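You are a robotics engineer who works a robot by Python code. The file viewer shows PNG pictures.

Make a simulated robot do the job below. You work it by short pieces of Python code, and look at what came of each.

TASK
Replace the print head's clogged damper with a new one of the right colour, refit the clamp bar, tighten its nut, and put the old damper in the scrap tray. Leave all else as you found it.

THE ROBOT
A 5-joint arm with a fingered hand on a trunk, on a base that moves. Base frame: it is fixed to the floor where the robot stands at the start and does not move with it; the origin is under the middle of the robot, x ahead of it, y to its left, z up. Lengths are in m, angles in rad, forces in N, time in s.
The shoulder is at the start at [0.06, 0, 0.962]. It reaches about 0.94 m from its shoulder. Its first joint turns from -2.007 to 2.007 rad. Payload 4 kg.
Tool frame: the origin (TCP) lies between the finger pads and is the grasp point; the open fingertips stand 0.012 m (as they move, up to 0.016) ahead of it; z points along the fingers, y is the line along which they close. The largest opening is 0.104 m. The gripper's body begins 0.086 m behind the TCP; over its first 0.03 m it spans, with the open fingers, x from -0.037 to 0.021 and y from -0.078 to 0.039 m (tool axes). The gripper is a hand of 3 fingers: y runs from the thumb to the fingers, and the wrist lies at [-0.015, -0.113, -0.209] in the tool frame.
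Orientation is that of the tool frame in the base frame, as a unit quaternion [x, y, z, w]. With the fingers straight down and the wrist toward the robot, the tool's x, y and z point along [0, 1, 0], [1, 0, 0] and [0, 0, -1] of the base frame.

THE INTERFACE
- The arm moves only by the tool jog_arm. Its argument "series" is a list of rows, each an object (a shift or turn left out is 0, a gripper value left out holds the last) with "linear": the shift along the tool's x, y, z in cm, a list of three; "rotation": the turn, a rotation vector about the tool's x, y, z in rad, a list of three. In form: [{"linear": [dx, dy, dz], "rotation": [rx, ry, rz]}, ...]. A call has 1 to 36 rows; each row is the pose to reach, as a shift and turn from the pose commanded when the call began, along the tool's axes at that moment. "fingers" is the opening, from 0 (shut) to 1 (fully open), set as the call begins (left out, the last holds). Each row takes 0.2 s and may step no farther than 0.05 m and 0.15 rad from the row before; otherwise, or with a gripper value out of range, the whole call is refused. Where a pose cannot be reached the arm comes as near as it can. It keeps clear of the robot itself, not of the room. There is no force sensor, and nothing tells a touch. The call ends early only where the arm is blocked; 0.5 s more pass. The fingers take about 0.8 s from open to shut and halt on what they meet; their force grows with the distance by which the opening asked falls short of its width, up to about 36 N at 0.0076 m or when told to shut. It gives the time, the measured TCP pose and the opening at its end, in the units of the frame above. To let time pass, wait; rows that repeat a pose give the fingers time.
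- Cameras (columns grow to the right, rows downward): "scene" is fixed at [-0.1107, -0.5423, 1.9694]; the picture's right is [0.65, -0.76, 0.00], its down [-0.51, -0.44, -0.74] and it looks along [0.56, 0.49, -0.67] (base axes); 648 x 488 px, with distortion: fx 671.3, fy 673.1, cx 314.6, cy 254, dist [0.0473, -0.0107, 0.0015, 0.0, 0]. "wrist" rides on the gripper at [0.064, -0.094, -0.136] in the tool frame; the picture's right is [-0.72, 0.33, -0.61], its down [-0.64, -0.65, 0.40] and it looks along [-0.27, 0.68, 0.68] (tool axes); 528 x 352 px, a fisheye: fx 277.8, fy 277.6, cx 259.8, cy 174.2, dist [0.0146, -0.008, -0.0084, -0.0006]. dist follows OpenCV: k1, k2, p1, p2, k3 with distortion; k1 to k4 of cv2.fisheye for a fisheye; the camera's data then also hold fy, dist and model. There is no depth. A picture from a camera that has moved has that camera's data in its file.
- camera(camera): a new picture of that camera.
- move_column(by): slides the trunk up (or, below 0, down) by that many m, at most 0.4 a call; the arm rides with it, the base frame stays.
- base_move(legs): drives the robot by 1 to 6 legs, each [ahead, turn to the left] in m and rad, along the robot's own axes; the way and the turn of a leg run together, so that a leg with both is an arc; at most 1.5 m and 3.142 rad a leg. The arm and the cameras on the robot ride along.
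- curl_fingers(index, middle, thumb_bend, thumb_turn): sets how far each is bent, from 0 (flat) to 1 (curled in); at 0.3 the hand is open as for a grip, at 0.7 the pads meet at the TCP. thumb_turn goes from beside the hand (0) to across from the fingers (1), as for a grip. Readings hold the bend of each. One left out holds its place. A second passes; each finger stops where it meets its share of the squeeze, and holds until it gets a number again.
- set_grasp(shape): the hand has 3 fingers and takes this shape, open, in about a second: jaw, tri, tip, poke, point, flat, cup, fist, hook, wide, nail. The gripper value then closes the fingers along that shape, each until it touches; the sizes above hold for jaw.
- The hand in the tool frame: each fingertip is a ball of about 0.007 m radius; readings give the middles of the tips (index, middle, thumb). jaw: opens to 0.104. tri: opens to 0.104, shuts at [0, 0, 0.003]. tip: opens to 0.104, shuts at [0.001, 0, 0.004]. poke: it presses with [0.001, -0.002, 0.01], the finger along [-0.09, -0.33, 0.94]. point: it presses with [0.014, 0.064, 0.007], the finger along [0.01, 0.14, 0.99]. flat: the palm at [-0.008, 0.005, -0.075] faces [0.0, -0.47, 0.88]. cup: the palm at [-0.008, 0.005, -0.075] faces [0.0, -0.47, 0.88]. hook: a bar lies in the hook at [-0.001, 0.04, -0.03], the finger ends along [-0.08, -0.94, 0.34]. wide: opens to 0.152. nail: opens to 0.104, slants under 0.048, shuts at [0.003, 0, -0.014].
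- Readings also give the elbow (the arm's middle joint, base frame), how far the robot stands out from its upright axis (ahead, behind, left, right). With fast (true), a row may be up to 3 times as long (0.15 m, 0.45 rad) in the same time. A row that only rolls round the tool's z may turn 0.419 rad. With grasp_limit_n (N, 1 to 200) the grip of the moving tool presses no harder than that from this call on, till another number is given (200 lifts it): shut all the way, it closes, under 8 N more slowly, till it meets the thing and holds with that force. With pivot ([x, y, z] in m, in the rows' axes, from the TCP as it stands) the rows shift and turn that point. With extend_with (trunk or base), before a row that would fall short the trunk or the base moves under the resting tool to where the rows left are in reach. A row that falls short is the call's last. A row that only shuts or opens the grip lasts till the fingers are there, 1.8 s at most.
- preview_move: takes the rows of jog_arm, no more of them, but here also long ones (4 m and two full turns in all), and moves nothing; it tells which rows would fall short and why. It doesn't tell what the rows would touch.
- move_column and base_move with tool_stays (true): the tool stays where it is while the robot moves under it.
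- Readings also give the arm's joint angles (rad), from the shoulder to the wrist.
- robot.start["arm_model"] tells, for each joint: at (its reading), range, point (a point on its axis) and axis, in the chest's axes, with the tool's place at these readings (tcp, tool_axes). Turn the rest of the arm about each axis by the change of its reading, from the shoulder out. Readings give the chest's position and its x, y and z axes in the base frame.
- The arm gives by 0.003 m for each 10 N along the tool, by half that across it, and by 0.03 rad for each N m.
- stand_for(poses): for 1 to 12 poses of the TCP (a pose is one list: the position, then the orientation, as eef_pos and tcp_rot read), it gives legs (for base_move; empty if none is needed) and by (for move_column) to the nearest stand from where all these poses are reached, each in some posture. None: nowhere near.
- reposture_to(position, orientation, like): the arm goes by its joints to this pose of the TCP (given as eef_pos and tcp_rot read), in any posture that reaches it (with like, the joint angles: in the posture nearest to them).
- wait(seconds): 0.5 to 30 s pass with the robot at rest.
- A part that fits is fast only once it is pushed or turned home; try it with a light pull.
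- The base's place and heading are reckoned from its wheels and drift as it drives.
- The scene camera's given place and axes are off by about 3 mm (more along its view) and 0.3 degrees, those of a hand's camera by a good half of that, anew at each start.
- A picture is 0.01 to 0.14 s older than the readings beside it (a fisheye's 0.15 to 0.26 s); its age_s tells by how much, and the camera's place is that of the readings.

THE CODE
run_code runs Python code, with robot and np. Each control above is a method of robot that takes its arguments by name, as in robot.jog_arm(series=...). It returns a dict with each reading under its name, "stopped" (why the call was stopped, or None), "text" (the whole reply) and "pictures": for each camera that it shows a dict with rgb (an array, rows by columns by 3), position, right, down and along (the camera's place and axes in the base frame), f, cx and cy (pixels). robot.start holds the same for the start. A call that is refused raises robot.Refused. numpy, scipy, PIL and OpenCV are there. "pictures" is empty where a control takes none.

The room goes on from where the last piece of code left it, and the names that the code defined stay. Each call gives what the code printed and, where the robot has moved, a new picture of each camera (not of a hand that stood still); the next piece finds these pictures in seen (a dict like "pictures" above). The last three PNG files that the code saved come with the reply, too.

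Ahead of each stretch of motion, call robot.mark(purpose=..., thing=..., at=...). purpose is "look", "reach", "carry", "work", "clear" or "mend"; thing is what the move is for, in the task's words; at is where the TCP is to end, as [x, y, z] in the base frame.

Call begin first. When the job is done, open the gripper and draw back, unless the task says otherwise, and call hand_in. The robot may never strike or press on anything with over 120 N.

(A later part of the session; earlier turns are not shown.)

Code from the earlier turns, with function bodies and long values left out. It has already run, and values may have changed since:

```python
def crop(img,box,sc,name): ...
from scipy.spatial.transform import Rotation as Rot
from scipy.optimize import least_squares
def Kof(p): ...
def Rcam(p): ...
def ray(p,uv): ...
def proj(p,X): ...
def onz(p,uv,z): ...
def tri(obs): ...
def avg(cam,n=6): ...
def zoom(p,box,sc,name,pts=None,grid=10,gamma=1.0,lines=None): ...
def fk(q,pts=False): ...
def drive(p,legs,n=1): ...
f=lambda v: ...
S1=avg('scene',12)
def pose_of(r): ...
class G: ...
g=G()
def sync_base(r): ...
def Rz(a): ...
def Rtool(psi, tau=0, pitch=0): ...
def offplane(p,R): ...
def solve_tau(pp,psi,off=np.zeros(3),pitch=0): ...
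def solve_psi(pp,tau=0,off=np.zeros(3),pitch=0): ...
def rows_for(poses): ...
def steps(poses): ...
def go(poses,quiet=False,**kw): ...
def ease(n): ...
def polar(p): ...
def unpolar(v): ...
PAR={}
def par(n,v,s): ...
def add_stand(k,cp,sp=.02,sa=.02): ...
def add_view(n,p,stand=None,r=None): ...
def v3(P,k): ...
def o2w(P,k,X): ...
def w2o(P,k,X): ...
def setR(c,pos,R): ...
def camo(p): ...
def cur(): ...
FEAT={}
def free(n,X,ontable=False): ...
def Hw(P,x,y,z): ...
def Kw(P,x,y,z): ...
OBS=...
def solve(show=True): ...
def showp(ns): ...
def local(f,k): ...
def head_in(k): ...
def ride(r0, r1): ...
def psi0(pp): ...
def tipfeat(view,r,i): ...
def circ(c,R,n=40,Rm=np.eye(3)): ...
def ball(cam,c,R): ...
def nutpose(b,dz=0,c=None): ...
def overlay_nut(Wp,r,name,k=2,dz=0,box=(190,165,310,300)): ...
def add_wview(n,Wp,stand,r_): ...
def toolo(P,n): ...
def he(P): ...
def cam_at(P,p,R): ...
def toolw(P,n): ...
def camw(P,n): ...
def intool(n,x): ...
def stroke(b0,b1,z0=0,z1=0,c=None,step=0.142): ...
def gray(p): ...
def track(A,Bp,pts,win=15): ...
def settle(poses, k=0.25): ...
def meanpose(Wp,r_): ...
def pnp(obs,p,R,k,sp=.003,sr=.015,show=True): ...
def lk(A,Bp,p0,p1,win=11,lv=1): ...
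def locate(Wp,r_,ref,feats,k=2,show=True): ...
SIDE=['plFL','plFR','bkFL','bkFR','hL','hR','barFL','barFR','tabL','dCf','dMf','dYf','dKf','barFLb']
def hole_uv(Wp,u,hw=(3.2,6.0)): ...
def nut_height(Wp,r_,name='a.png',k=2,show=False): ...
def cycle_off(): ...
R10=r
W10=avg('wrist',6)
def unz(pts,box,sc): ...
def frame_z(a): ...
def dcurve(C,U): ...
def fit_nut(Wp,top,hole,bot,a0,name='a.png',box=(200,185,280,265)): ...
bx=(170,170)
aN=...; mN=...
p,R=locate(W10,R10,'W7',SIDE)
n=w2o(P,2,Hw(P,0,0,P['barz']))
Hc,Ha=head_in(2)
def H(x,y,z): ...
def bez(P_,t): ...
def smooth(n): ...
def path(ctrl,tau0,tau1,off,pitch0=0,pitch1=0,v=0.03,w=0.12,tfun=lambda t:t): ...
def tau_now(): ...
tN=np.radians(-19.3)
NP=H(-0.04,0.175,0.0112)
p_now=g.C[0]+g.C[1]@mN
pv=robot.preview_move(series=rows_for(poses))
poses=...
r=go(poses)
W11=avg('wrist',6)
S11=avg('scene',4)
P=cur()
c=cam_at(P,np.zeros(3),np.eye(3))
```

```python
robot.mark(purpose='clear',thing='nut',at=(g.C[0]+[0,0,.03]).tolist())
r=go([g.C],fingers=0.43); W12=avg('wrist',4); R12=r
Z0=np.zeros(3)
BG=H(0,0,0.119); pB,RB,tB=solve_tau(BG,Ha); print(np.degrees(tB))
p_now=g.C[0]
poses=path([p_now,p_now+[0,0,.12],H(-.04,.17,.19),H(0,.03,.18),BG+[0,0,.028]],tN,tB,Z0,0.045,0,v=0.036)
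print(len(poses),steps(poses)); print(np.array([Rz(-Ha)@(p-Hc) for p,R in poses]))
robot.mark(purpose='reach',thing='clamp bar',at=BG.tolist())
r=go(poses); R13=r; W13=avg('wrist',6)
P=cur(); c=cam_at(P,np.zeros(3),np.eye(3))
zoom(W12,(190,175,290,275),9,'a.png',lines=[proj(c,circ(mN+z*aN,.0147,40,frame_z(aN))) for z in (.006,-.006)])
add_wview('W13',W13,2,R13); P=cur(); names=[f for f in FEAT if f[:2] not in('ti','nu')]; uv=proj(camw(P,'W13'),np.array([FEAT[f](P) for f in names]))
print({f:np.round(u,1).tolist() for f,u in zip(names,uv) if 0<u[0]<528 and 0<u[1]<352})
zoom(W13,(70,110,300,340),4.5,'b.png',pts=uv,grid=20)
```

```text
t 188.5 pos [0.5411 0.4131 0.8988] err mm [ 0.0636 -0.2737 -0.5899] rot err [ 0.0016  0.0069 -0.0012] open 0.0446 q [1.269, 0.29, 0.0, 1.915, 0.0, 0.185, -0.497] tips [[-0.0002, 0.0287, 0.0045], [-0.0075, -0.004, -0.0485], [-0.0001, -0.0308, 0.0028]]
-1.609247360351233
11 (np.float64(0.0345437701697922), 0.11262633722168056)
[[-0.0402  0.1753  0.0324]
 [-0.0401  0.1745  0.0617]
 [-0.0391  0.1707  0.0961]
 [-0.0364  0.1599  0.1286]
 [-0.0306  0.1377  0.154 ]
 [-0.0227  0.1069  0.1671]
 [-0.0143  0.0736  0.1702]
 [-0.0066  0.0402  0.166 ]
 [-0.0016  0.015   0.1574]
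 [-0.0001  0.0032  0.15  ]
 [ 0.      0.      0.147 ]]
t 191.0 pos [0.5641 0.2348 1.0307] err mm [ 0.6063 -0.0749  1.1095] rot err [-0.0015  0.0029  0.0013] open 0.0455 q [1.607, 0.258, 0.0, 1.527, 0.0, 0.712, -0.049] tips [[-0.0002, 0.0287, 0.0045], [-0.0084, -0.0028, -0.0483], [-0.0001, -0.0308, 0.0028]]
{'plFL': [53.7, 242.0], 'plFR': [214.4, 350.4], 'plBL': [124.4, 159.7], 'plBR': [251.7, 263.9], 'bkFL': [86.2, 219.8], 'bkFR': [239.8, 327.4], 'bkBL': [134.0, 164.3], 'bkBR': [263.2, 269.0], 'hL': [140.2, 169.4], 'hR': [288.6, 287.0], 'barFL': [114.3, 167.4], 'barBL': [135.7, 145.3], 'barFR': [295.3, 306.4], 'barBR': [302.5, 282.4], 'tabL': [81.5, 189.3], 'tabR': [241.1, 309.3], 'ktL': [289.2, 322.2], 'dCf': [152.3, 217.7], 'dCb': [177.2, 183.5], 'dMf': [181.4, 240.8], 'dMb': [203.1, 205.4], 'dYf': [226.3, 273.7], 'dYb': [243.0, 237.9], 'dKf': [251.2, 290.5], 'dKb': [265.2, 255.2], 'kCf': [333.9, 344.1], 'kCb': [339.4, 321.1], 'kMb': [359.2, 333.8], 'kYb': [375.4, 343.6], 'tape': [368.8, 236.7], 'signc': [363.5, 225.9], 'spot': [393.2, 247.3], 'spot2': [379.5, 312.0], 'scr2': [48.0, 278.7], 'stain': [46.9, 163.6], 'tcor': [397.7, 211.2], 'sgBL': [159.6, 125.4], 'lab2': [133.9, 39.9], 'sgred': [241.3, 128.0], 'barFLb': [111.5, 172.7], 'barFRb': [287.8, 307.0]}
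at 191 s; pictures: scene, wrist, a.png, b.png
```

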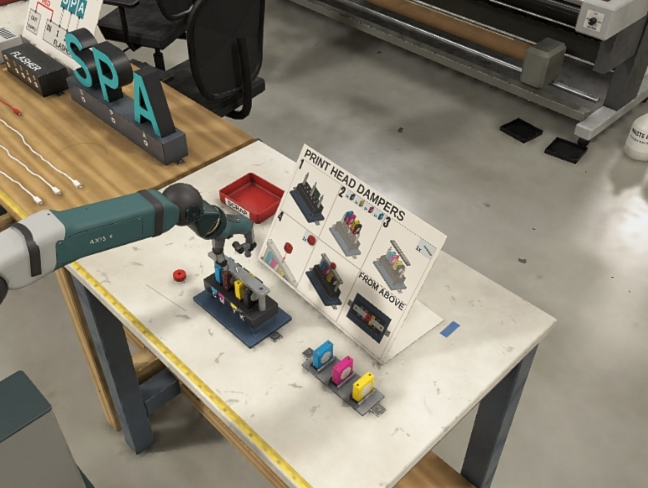

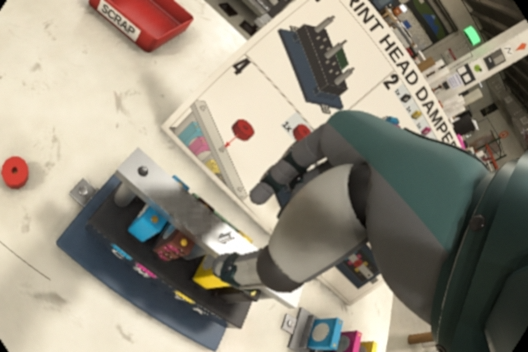

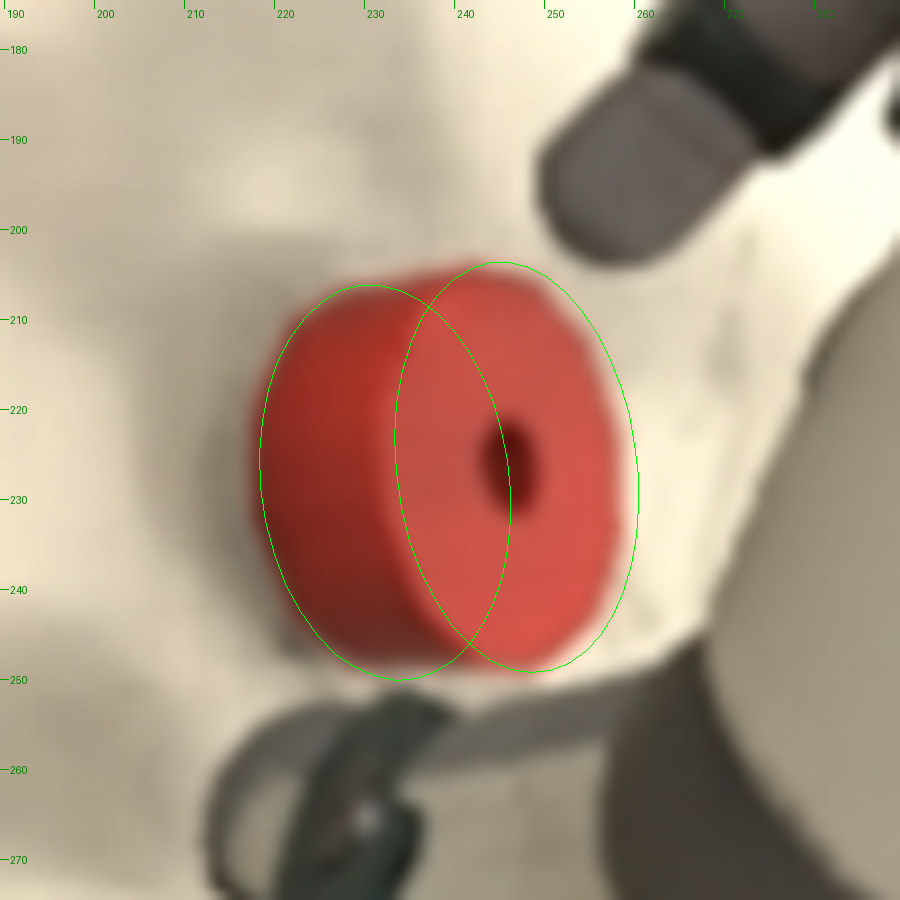

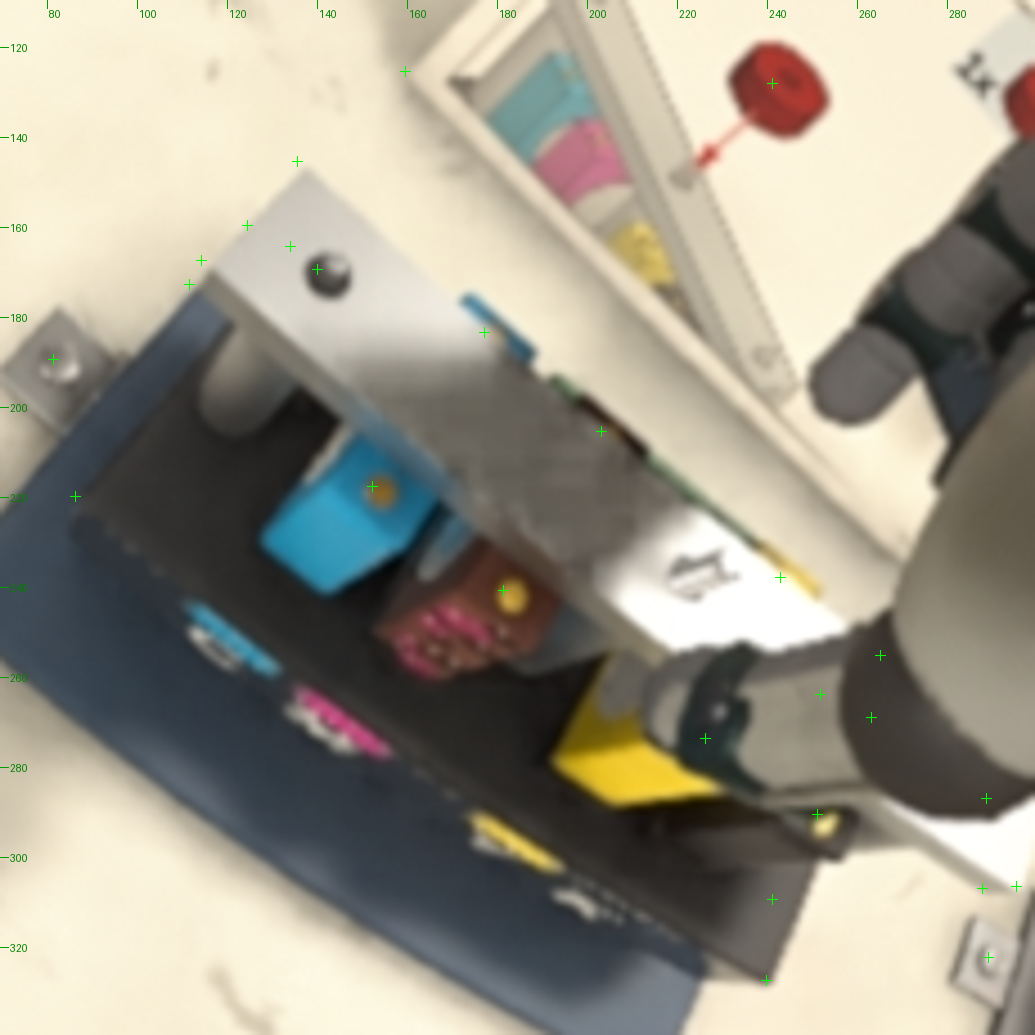

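```python
OBS['W13']=dict(hL=(142.4,170.6),barBL=(137.7,146.8),barFL=(116.5,169.3),dCf=(154,218.8),dMf=(183.2,242),dKf=(252.8,292.8),tabL=(82.7,190),bkFR=(240.6,328.5),ktL=(289.3,322.7),sgBL=(160.5,126),sgred=(242.5,129.3),plFL=(55.5,243))
zoom(W13,(0,140,110,300),6,'a.png')
solve(); print(head_in(2)); showp(['barz','dz','bart','bx','dy1','zt'])
P=cur(); p,R=toolo(P,'W13'); Hc,Ha=head_in(2); print('tcp in head',Rz(-Ha)@(p-Hc),'cmd',Rz(-Ha)@(g.C[0]-Hc))
def toH(X): return (np.array(X)-Hc)@Rz(Ha)
def onHx(c,uv,x):
    o=toH(c['position']); d=ray(c,uv)@Rz(Ha); return o+d*(x-o[0])/d[0]
c=cam_at(P,p,R)
for x in (.028,.032,.036): print(x,onHx(c,(193,194),x),onHx(c,(237,230),x))
zoom(W10,(120,130,200,290),6,'b.png',gamma=.7)
zoom(S1,(222,250,272,300),16,'c.png',gamma=.7)
```

```text
S rms 0.27 {'bkBR': [0.1, -1.1]}
W0 rms 0.31 {}
W2 rms 0.35 {}
W3 rms 0.38 {'tabL': [0.6, -0.9], 'ti3': [0.6, -1.0]}
W4 rms 0.28 {}
W5 rms 0.27 {}
W6 rms 0.30 {}
W7 rms 0.41 {'tabL': [-1.0, 0.4], 'barFLb': [1.0, -0.4]}
W13 rms 0.31 {'dKf': [-0.2, -1.1]}
(array([0.5632, 0.2345, 0.8826]), np.float64(-0.10239916639007071))
barz=0.1184(0.0007)  dz=0.1090(0.0007)  bart=0.0088(0.0004)  bx=0.0171(0.0002)  dy1=0.0210(0.0002)  zt=0.8826(0.0013)
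tcp in head [0.0013 0.0012 0.1483] cmd [0.0003 0.0004 0.147 ]
0.028 [0.028  0.0314 0.0951] [ 0.028  -0.0176  0.0957]
0.032 [0.032  0.0302 0.0889] [ 0.032  -0.0204  0.0895]
0.036 [0.036  0.029  0.0826] [ 0.036  -0.0232  0.0833]
at 191 s; pictures: a.png, b.png, c.png
```

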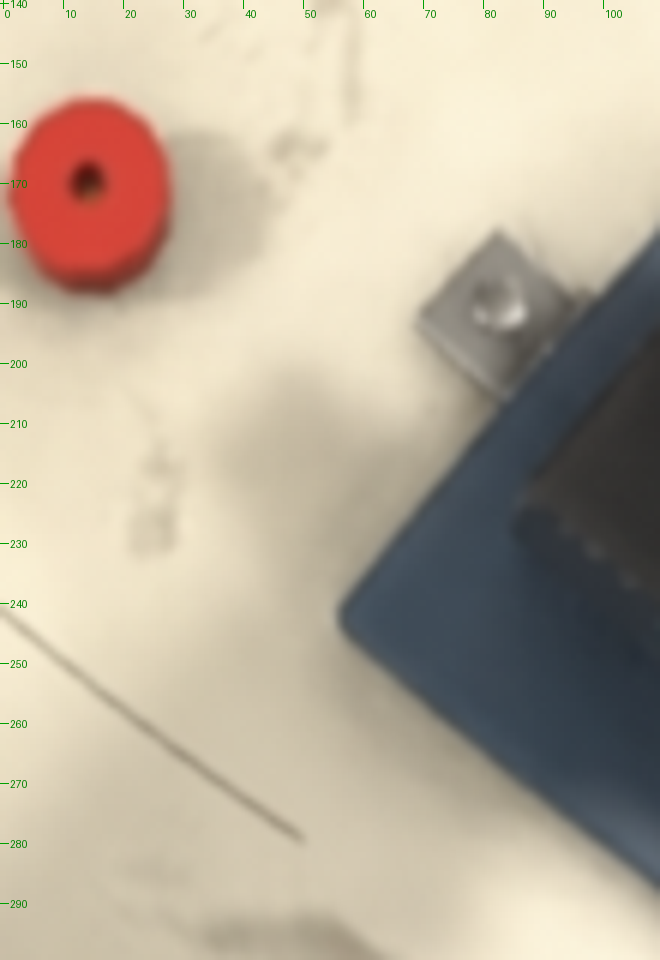

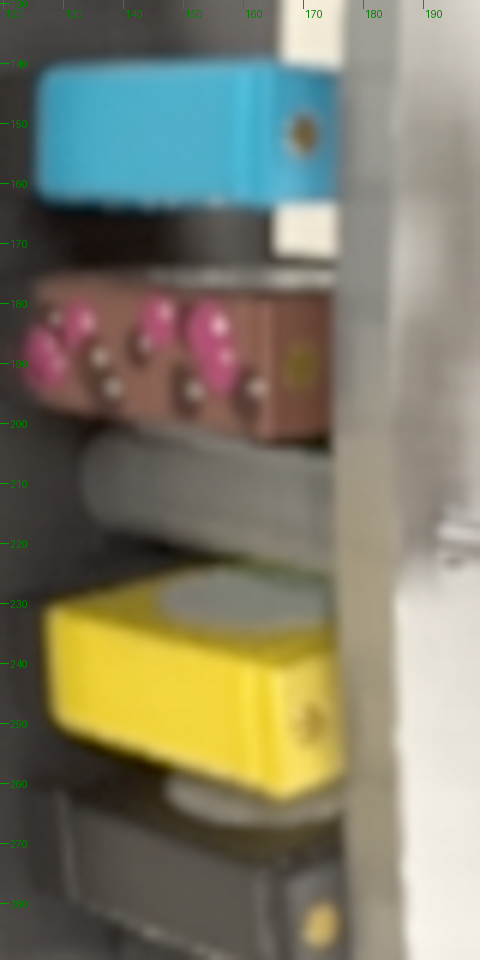

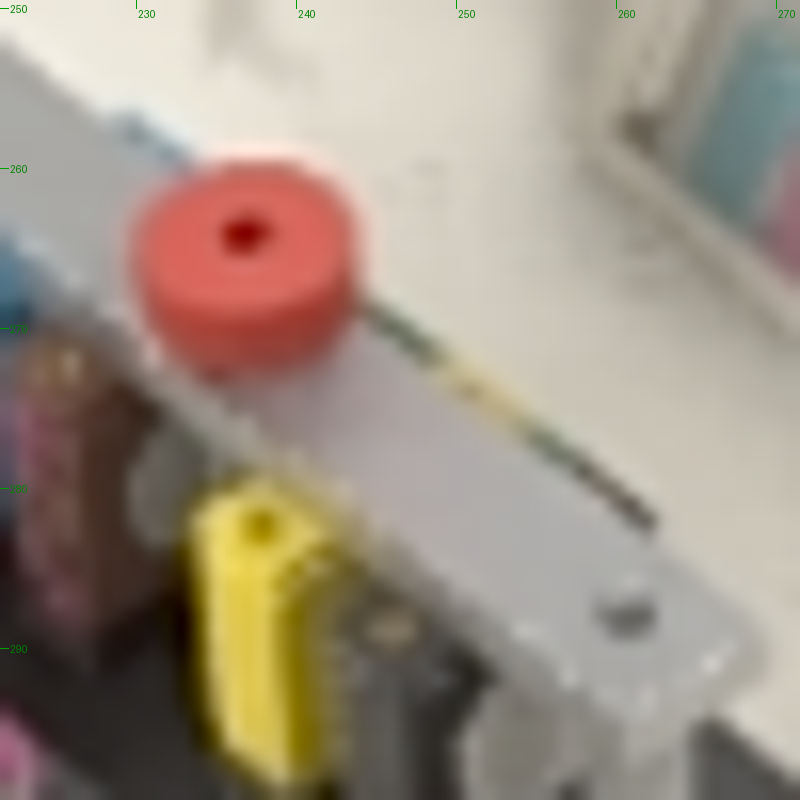

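```python
ZT=Hc[2]
BG=H(0,0,0.1187)
def vline(p0,p1,psi,n,off=Z0): return [solve_tau(p0+(p1-p0)*t,psi,off)[:2] for t in smooth(n)]
poses=vline(g.C[0],BG,Ha,4)
r=go(poses,fingers=0.40); R14=r; W14=avg('wrist',4)
r=go([g.C],fingers=0,grasp_limit_n=12); R15=r; W15=avg('wrist',6)
zoom(W14,(110,120,310,300),5,'a.png',grid=20); zoom(W15,(110,120,310,300),5,'b.png',grid=20)
```

```text
t 192.1 pos [0.5652 0.2335 1.0024] err mm [ 2.0356 -0.974   1.0952] rot err [-0.0024  0.003   0.0033] open 0.0418 q [1.607, 0.272, 0.0, 1.59, 0.0, 0.637, -0.051] tips [[-0.0004, 0.0281, 0.0035], [-0.0084, -0.0028, -0.0483], [-0.0002, -0.0284, 0.0024]]
t 193.8 pos [0.5652 0.2336 1.0025] err mm [ 2.0356 -0.874   1.1952] rot err [-0.0024  0.003   0.0033] open 0.0212 q [1.607, 0.272, 0.0, 1.59, 0.0, 0.635, -0.051] tips [[0.0011, 0.017, 0.0025], [-0.0081, -0.0032, -0.0517], [0.0002, -0.0166, 0.0025]]
at 194 s; pictures: scene, wrist, a.png, b.png
```

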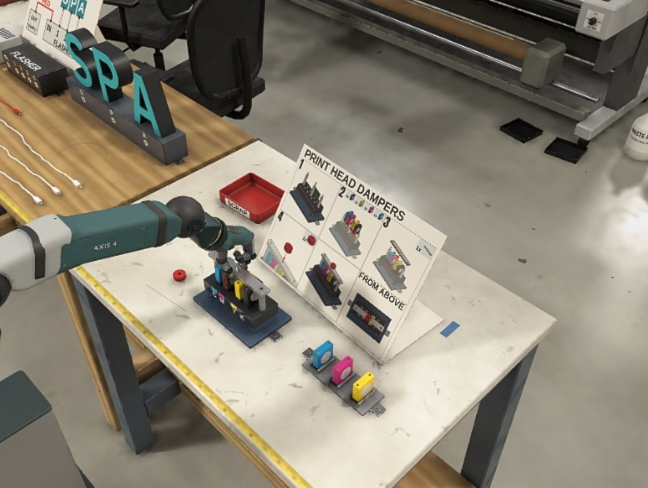

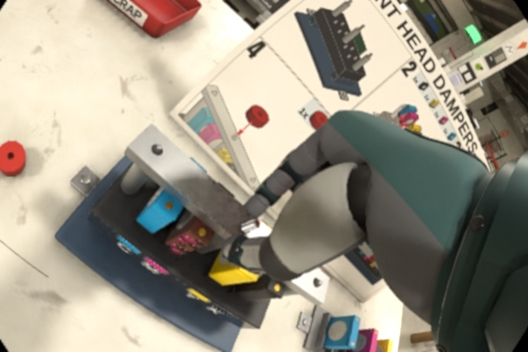

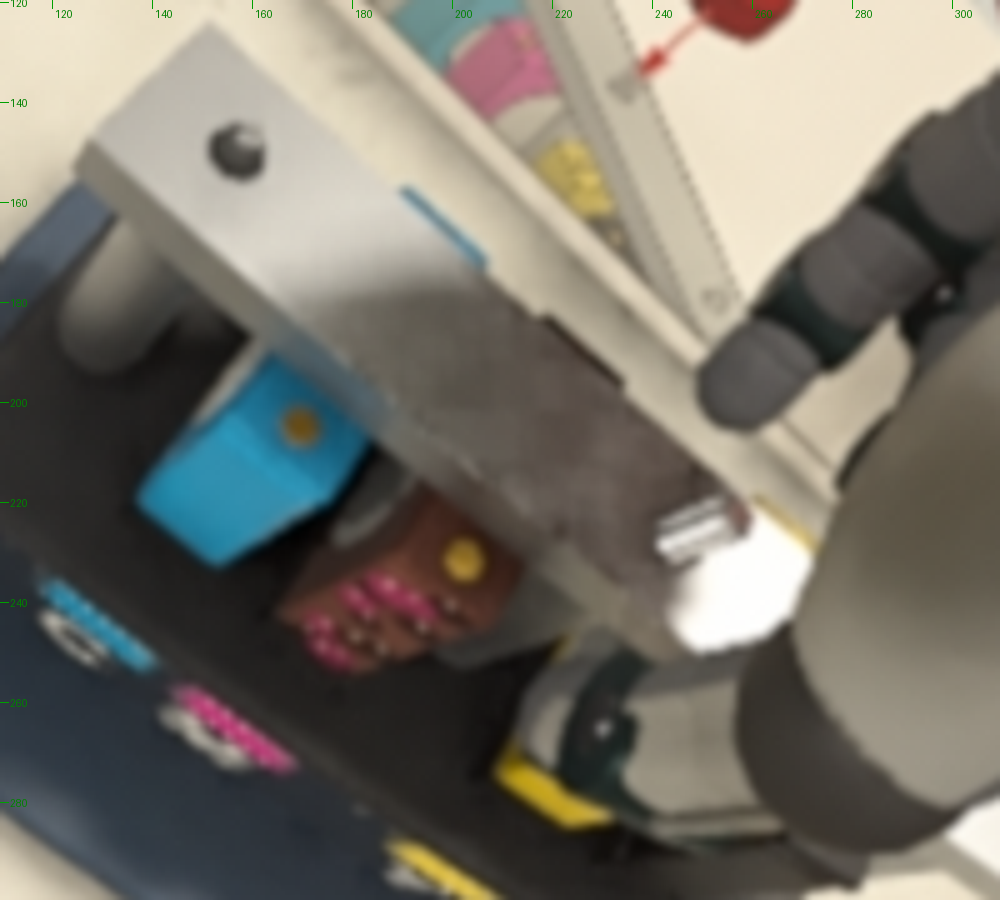

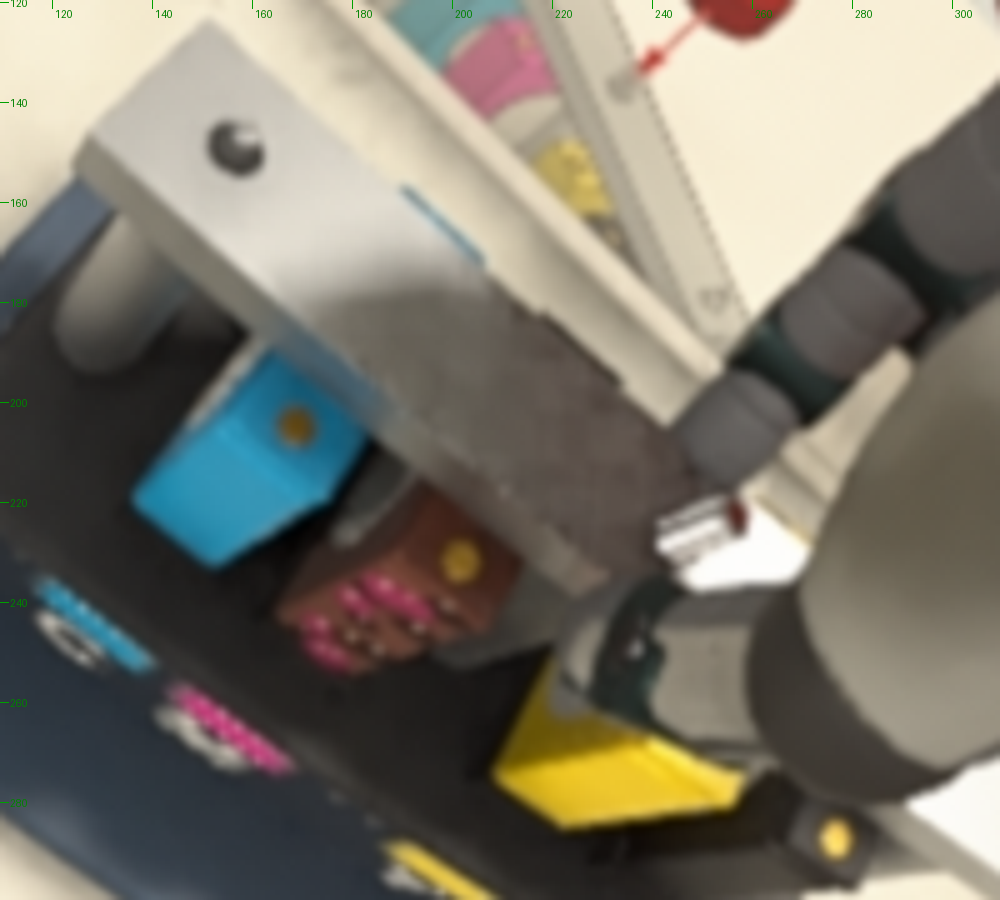

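```python
add_wview('W15',W15,2,R15)
OBS['W15']=dict(hL=(156.6,149.2),barBL=(151.3,122.7),barFL=(127.8,145.6),dCf=(168.6,204.7),dMf=(201.4,231.7),dKf=(276.6,286.9))
zoom(W15,(220,250,370,352),6,'b.png')
robot.mark(purpose='carry',thing='clamp bar: lift it off and lay it in front of the head',at=H(-.125,0,.011).tolist())
poses=[solve_tau(BG+[0,0,dz],Ha)[:2] for dz in (.002,.006,.012,.019,.026,.030,.031)]
r=go(poses); R16=r; W16=avg('wrist',6)
print(track(W15,W16,[OBS['W15'][k] for k in ('hL','barBL','barFL')],11))
zoom(W16,(110,110,340,320),4.5,'a.png',grid=20)
```

```text
t 195.5 pos [0.5649 0.2354 1.0332] err mm [1.7356 0.926  0.8952] rot err [-0.0024  0.003   0.0033] open 0.0212 q [1.607, 0.258, 0.0, 1.525, 0.0, 0.716, -0.051] tips [[0.0011, 0.017, 0.0025], [-0.0083, -0.0033, -0.0574], [0.0002, -0.0166, 0.0025]]
[[158.1211 147.2196]
 [158.5404 -15.4934]
 [128.5146 144.9499]]
at 195 s; pictures: scene, wrist, b.png, a.png
```

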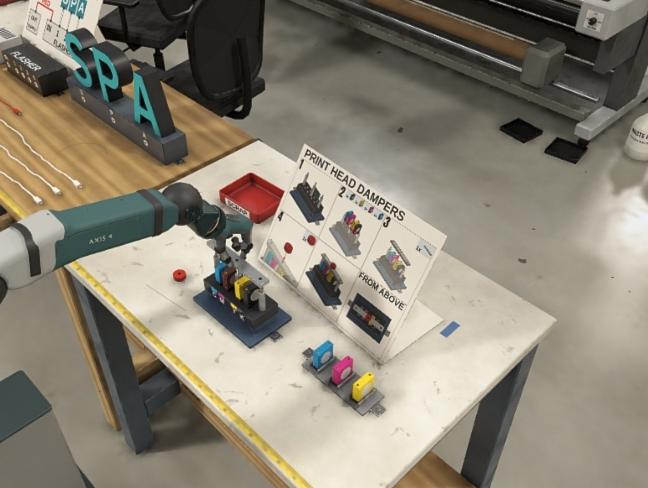

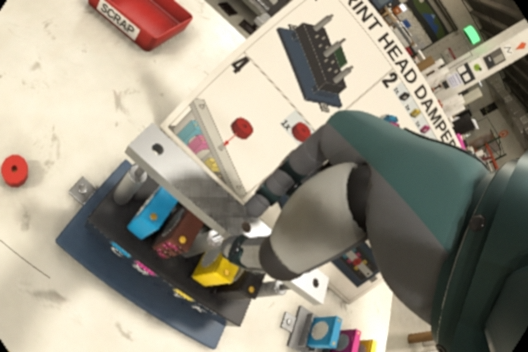

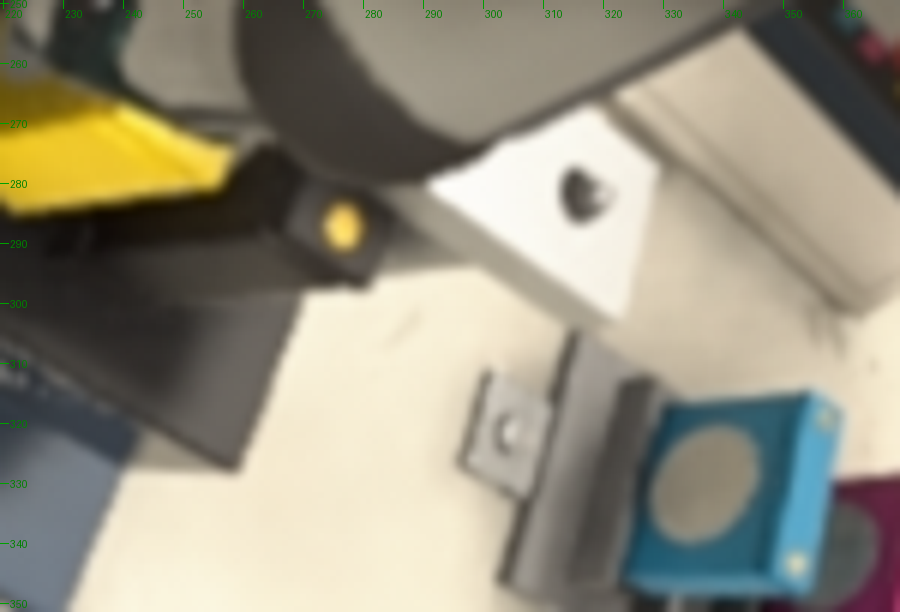

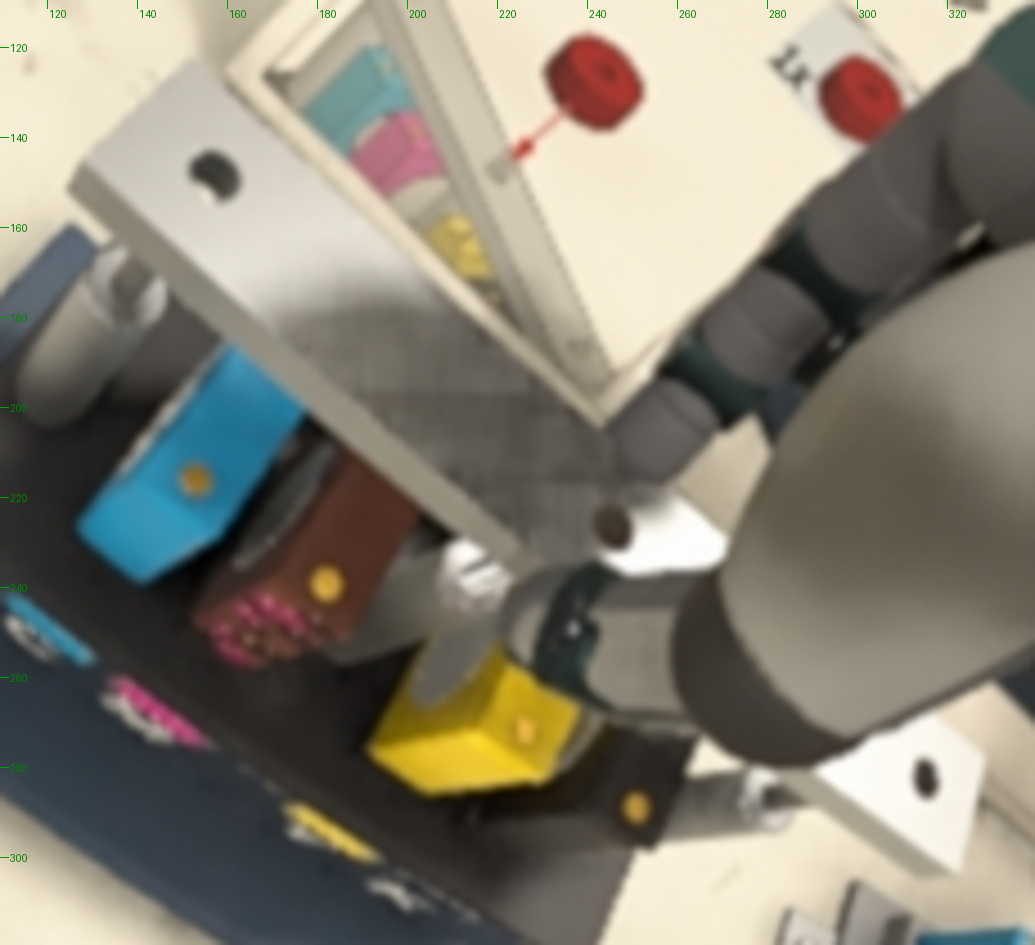

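```python
OBS['W15'].update(hR=(316.5,281.7),barFR=(323.8,302.8),barBR=(329.6,277),bkFR=(259,328),ktL=(304.5,321.2),kCf=(352.2,343.3),kCb=(357,318.5))
add_wview('W16',W16,2,R16)
OBS['W16']=dict(dCf=(153,216),dMf=(181.9,239.2),dYf=(226.2,271.7),dKf=(251,289),sgBL=(159.3,124.5),sgred=(241.6,127.7))
solve(); Hc,Ha=head_in(2); ZT=Hc[2]; print(Hc,Ha)
P=cur()
for v in ('W13','W15','W16'):
    p,R=toolo(P,v); print(v,toH(p),Rot.from_matrix(Rtool(Ha).T@R).as_rotvec())
tB=tau_now()[0]
BP=H(-0.125,0,0.0092)
poses=path([g.C[0],H(-.11,0,.165),H(-.13,0,.12),BP+[0,0,.04],BP],tB,tB,Z0,v=0.028)
print(len(poses),steps(poses)); print(np.array([toH(p) for p,R in poses]))
pv=robot.preview_move(series=rows_for(poses)); print(pv['text'])
if 'every row is in reach' in pv['text']:
    r=go(poses); R17=r; W17=avg('wrist',6)
    zoom(W17,(110,110,340,320),4.5,'a.png',grid=20)
```

```text
S rms 0.27 {'bkBR': [0.1, -1.1]}
W0 rms 0.32 {}
W2 rms 0.37 {'plFR': [-0.0, 1.0], 'sgred': [0.9, 0.7]}
W3 rms 0.40 {'tabL': [0.6, -0.9], 'ti3': [0.6, -1.1]}
W4 rms 0.28 {}
W5 rms 0.25 {}
W6 rms 0.33 {}
W7 rms 0.40 {'tabL': [-1.1, 0.4], 'barFLb': [1.0, -0.3]}
W13 rms 0.31 {'dKf': [-0.1, -1.2]}
W15 rms 0.34 {}
W16 rms 0.23 {}
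[0.5644 0.2342 0.8821] -0.10122776537692664
W13 [0.0006 0.0015 0.1492] [ 0.0027 -0.0295 -0.0026]
W15 [-0.0002  0.0002  0.1203] [ 0.003  -0.0311 -0.0024]
W16 [-0.0009 -0.0001  0.1502] [ 0.003  -0.0309 -0.002 ]
11 (np.float64(0.02671816268519796), 0.0021126745662722814)
[[-0.0132  0.0001  0.1516]
 [-0.0359  0.0001  0.1527]
 [-0.0625  0.      0.1503]
 [-0.0875  0.      0.1413]
 [-0.1072  0.      0.1235]
 [-0.1186  0.      0.0995]
 [-0.1237  0.      0.0733]
 [-0.1252  0.      0.0466]
 [-0.1252  0.      0.0252]
 [-0.125   0.      0.0132]
 [-0.125  -0.      0.0092]]
every row is in reach
fingertips at the last pose, as now bent (base frame): [[0.457, 0.244, 0.889], [0.436, 0.24, 0.951], [0.423, 0.248, 0.89]]
t 198.1 pos [0.439  0.2464 0.8923] err mm [-1.0375 -0.4792  0.9826] rot err [-0.0022  0.0057  0.0049] open 0.0214 q [1.62, 0.052, 0.0, 2.208, 0.0, 0.237, -0.052] tips [[0.0011, 0.017, 0.0025], [-0.0083, -0.0033, -0.0574], [0.0002, -0.0166, 0.0025]]
at 198 s; pictures: scene, wrist, a.png
```

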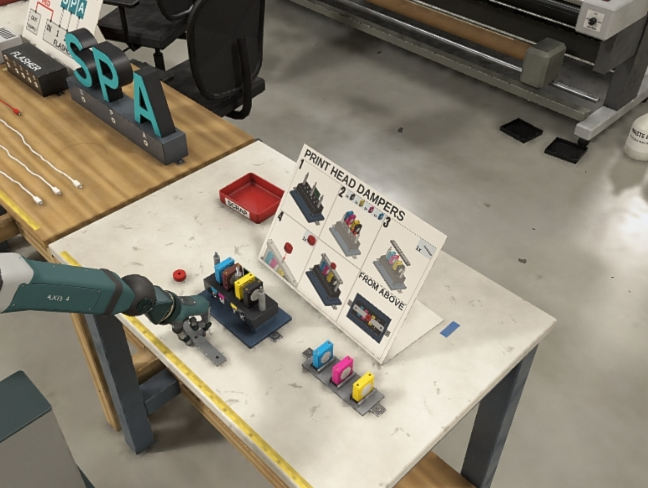

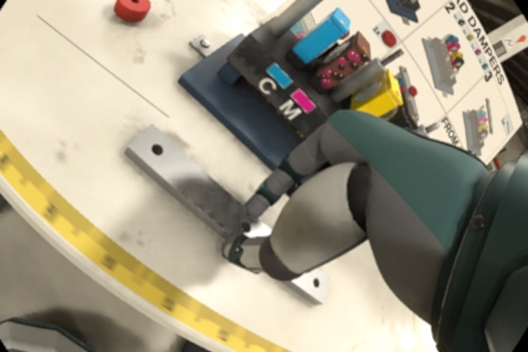

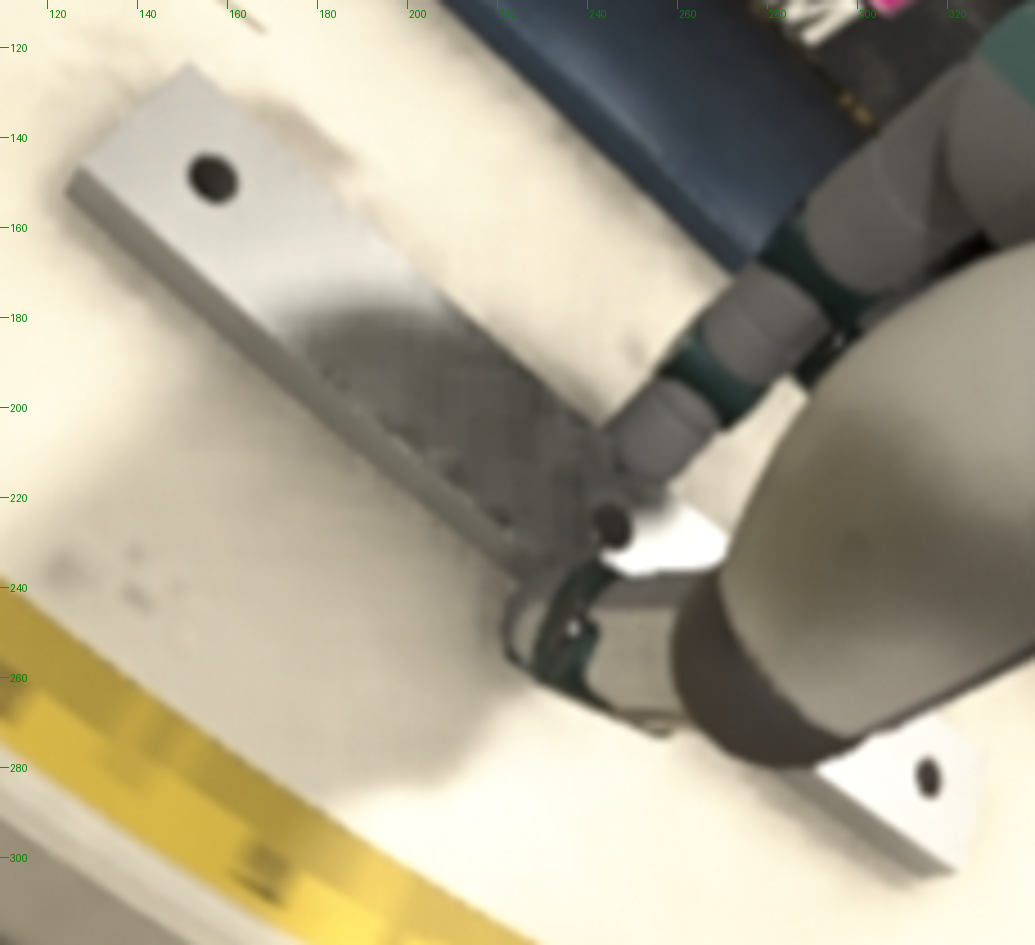

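```python
robot.mark(purpose='clear',thing='clamp bar',at=(g.C[0]+[0,0,.03]).tolist())
r=go([g.C],fingers=0.40); R18=r; W18=avg('wrist',6); S18=avg('scene',8)
DY=PAR['dy1'][0]; DG=H(0,DY,0.1045); tD=solve_tau(DG,Ha)[2]; print('tilt for damper',np.degrees(tD))
robot.mark(purpose='reach',thing='clogged magenta damper',at=DG.tolist())
poses=path([g.C[0],g.C[0]+[0,0,.11],H(-.12,DY*.5,.17),H(-.03,DY,.17),DG+[0,0,.040]],tB,tD,Z0,v=0.034)
print(len(poses),steps(poses)); print(np.array([toH(p) for p,R in poses]))
r=go(poses,fingers=0.62); R19=r; W19=avg('wrist',8)
add_wview('W19',W19,2,R19); P=cur(); names=[f for f in FEAT if f[:2] not in('ti','nu','ba','hL','hR')]; uv=proj(camw(P,'W19'),np.array([FEAT[f](P) for f in names]))
print({f:np.round(u,1).tolist() for f,u in zip(names,uv) if 0<u[0]<528 and 0<u[1]<352})
zoom(W19,(130,150,300,320),6,'a.png',pts=uv,gamma=.8)
zoom(S18,(200,240,285,325),12,'b.png',gamma=.7)
zoom(W18,(230,0,430,130),5,'c.png',gamma=.8)
```

```text
t 199.6 pos [0.4393 0.2465 0.8918] err mm [-0.7375 -0.3792  0.4826] rot err [-0.0037  0.0044  0.0049] open 0.035 q [1.618, 0.054, 0.0, 2.208, 0.0, 0.236, -0.051] tips [[0.0013, 0.0204, 0.0031], [-0.0095, -0.0035, -0.0495], [0.0007, -0.0191, 0.002]]
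tilt for damper -0.17888278347272632
10 (np.float64(0.03167301664076893), 0.0066506287756865476)
[[-0.125   0.0001  0.0235]
 [-0.1244  0.0006  0.0504]
 [-0.1218  0.0021  0.0819]
 [-0.1147  0.0048  0.1126]
 [-0.0987  0.009   0.1393]
 [-0.0722  0.014   0.1554]
 [-0.0412  0.0181  0.1588]
 [-0.0165  0.0204  0.1536]
 [-0.0038  0.021   0.1473]
 [ 0.      0.021   0.1445]]
t 202.4 pos [0.566  0.2551 1.0257] err mm [-0.524  -0.0814 -0.9174] rot err [ 0.0006  0.0055 -0.0007] open 0.066 q [1.576, 0.262, 0.0, 1.538, 0.0, 0.702, -0.005] tips [[-0.0006, 0.0392, 0.0038], [-0.0082, -0.0031, -0.0475], [0.0002, -0.0402, 0.0032]]
{'plFL': [74.0, 258.1], 'plBL': [141.7, 172.5], 'plBR': [269.4, 271.9], 'bkFL': [109.4, 237.2], 'bkFR': [262.2, 336.1], 'bkBL': [154.5, 178.9], 'bkBR': [282.9, 277.8], 'tabL': [99.8, 203.6], 'tabR': [260.2, 316.9], 'ktL': [305.8, 327.5], 'dCf': [180.0, 235.3], 'dCb': [202.4, 199.4], 'dMf': [209.2, 256.8], 'dMb': [228.3, 220.3], 'dYf': [252.8, 286.6], 'dYb': [267.1, 250.3], 'dKf': [276.4, 301.7], 'dKb': [288.4, 266.2], 'kCf': [350.1, 347.7], 'kCb': [354.9, 324.9], 'kMb': [373.6, 336.6], 'kYb': [388.9, 345.5], 'tape': [379.5, 239.9], 'signc': [374.2, 229.4], 'spot': [402.9, 249.4], 'spot2': [391.1, 313.9], 'scr2': [69.3, 294.7], 'stain': [63.2, 178.4], 'tcor': [406.4, 213.1], 'sgBL': [174.5, 136.2], 'lab1': [108.5, 5.6], 'lab2': [144.8, 49.3], 'sgred': [257.4, 138.3]}
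at 202 s; pictures: scene, wrist, a.png, b.png, c.png
```

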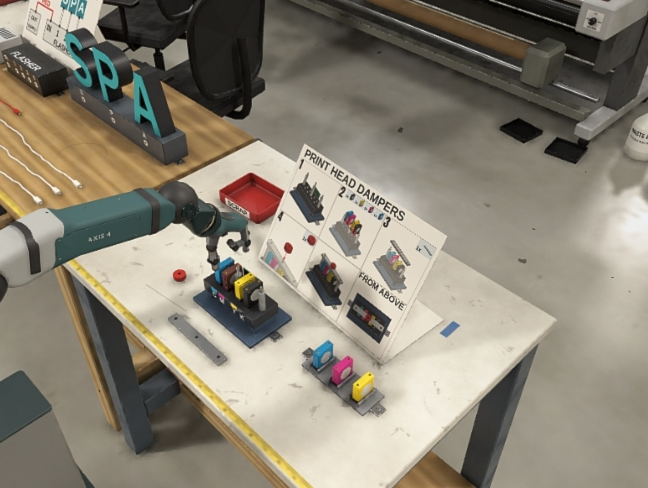

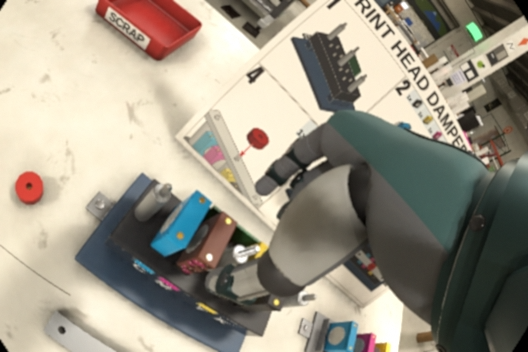

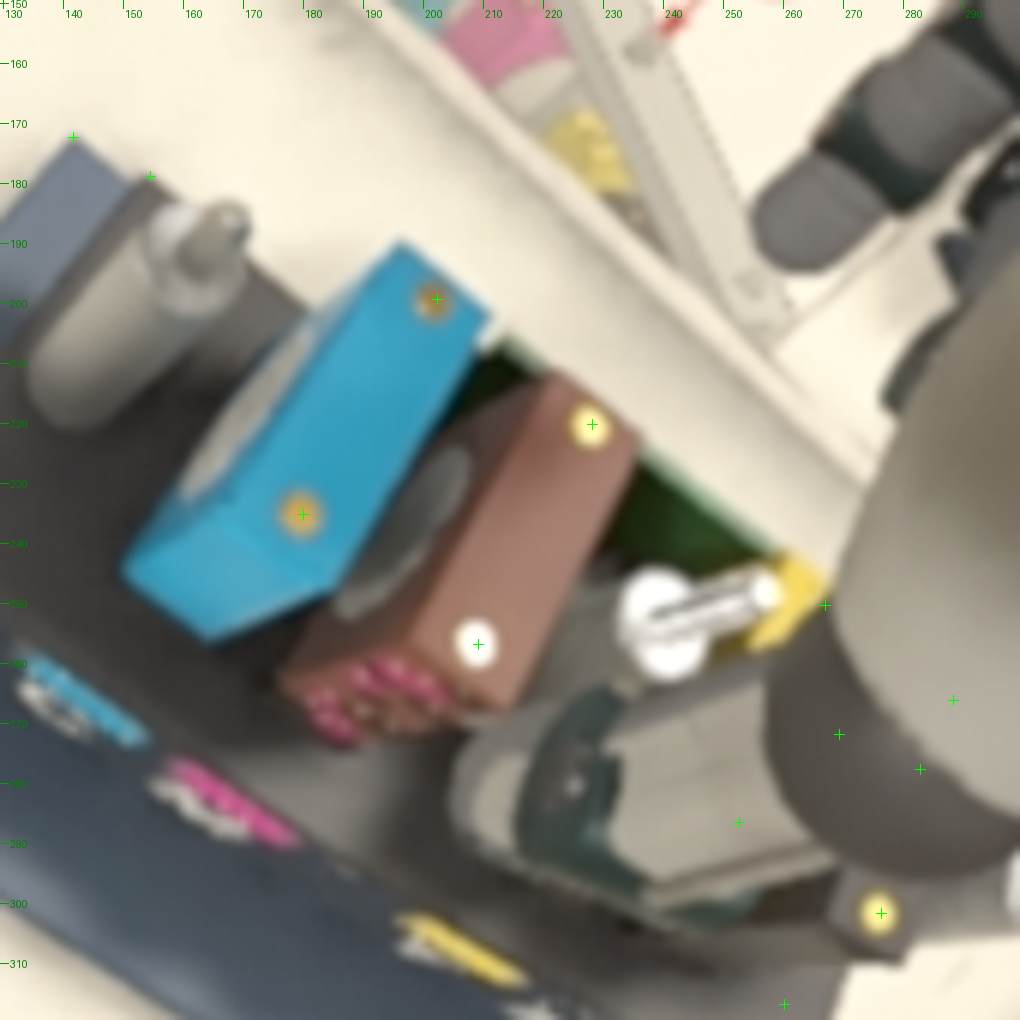

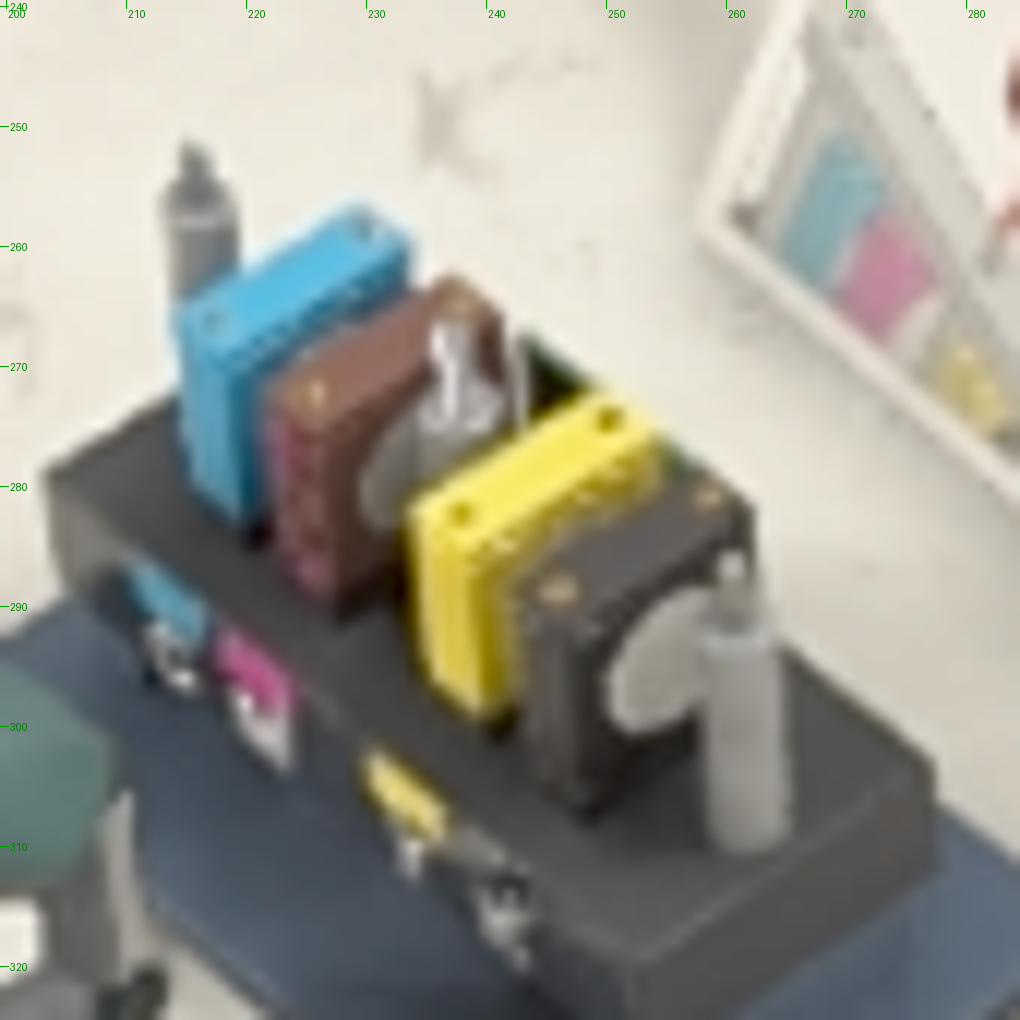

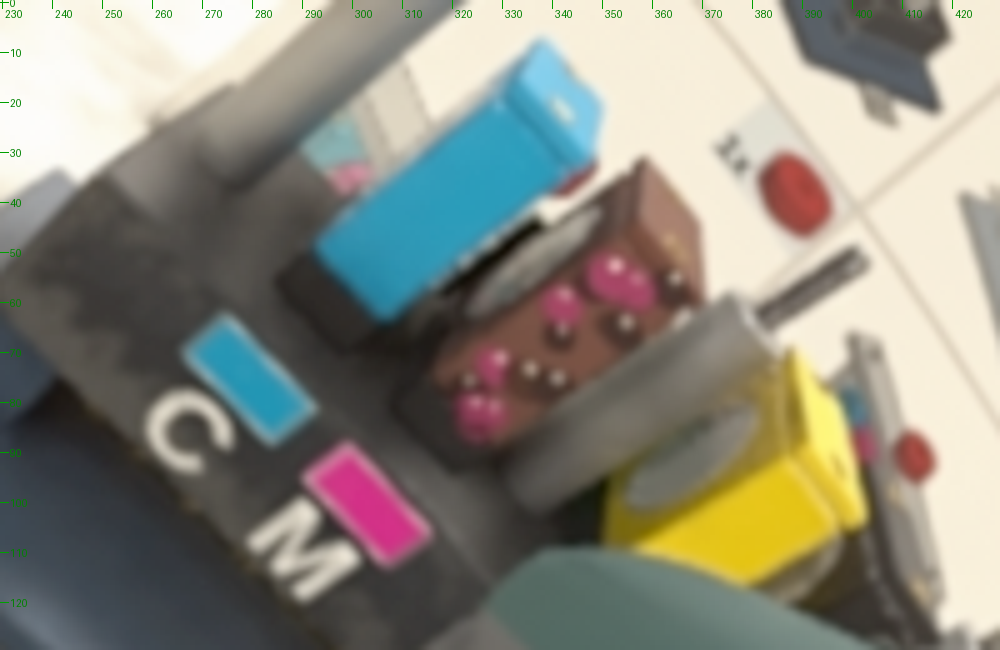

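```python
OBS['W19']=dict(dCf=(179.6,235.2),dCb=(201.6,199.8),dMf=(208.7,256.6),dMb=(228,220.4),dKf=(276,301.7),plBL=(141.6,172),bkBL=(154,178.3),stud=(257.3,248.3),pinL=(168,186),pcbL=(213,205.2),
   cBL=(196.3,189),cBR=(211.5,202),mBL=(221.8,211),mBR=(236.6,222.7),mFL=(197.2,256.8),mFR=(214.3,267.8))
OBS['S'].update(dCb=(229.7,258.5),dMb=(237.7,264.5),dYb=(250.1,274.3),dKb=(258.6,280.8),pinL=(215.3,251.8),pinR=(260.6,286.3),stud=(236.8,267.3),cBL=(229.3,256.2),pcbA=(243.2,267.3))
for n,v,s in (('studz',.13,.02),('pinz',.122,.02),('pcbx',.031,.004),('pcby',.03,.01),('pcbz',.09,.02),('pcbya',.01,.05),('dl',.023,.01),('dw',.008,.01)): par(n,v,s)
FEAT.update(stud=lambda P:Hw(P,0,0,P['studz']),pinL=lambda P:Hw(P,0,P['hy'],P['pinz']),pinR=lambda P:Hw(P,0,-P['hy'],P['pinz']),pcbL=lambda P:Hw(P,P['pcbx'],P['pcby'],P['pcbz']),pcbA=lambda P:Hw(P,P['pcbx'],P['pcbya'],P['pcbz']))
for c,k in (('c','dy2'),('m','dy1')):
    for e,sx in (('F',-1),('B',1)):
        for s_,sy in (('L',1),('R',-1)): FEAT[c+e+s_]=lambda P,k=k,sx=sx,sy=sy:Hw(P,sx*P['dl'],P[k]+sy*P['dw'],P['dz'])
solve(); Hc,Ha=head_in(2); ZT=Hc[2]; print(Hc,Ha); showp(['studz','pinz','pcbx','pcby','pcbz','dl','dw','dz','bkz','dy1','barz','kz'])
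P=cur(); p,R=toolo(P,'W19'); print(toH(p),toH(g.C[0]),Rot.from_matrix(Rtool(Ha).T@R).as_rotvec())
c=cam_at(P,*meanpose(W18,R18))
for uv in ((285,56),(298,69),(292.5,48.5),(306,63.5),(329,17.5),(338,7)): print(uv,onHx(c,uv,-P['dl']))
```

```text
S rms 0.30 {'bkBR': [0.2, -1.2], 'stud': [0.2, -1.4]}
W0 rms 0.32 {}
W2 rms 0.37 {'plFR': [-0.0, 1.0], 'sgred': [0.8, 0.7]}
W3 rms 0.39 {'tabL': [0.6, -0.9], 'ti3': [0.6, -1.1]}
W4 rms 0.28 {}
W5 rms 0.25 {}
W6 rms 0.33 {}
W7 rms 0.40 {'tabL': [-1.1, 0.4], 'barFLb': [1.0, -0.3]}
W13 rms 0.32 {'dKf': [-0.1, -1.2]}
W15 rms 0.35 {}
W16 rms 0.22 {}
W19 rms 0.31 {'mFL': [0.3, -1.0]}
[0.5642 0.2343 0.8822] -0.1006970943712903
studz=0.1303(0.0010)  pinz=0.1224(0.0009)  pcbx=0.0312(0.0037)  pcby=0.0325(0.0016)  pcbz=0.0916(0.0058)  dl=0.0213(0.0003)  dw=0.0076(0.0002)  dz=0.1090(0.0007)  bkz=0.0577(0.0007)  dy1=0.0210(0.0002)  barz=0.1187(0.0007)  kz=0.0546(0.0007)
[0.0004 0.0205 0.144 ] [0.0002 0.021  0.1444] [ 0.0045 -0.0049  0.0012]
(285, 56) [-0.0213  0.0534  0.059 ]
(298, 69) [-0.0213  0.0393  0.0593]
(292.5, 48.5) [-0.0213  0.054   0.0677]
(306, 63.5) [-0.0213  0.0388  0.0673]
(329, 17.5) [-0.0213  0.0544  0.1043]
(338, 7) [-0.0213  0.0561  0.1143]
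at 202 s; pictures: none, as the robot has not moved
```

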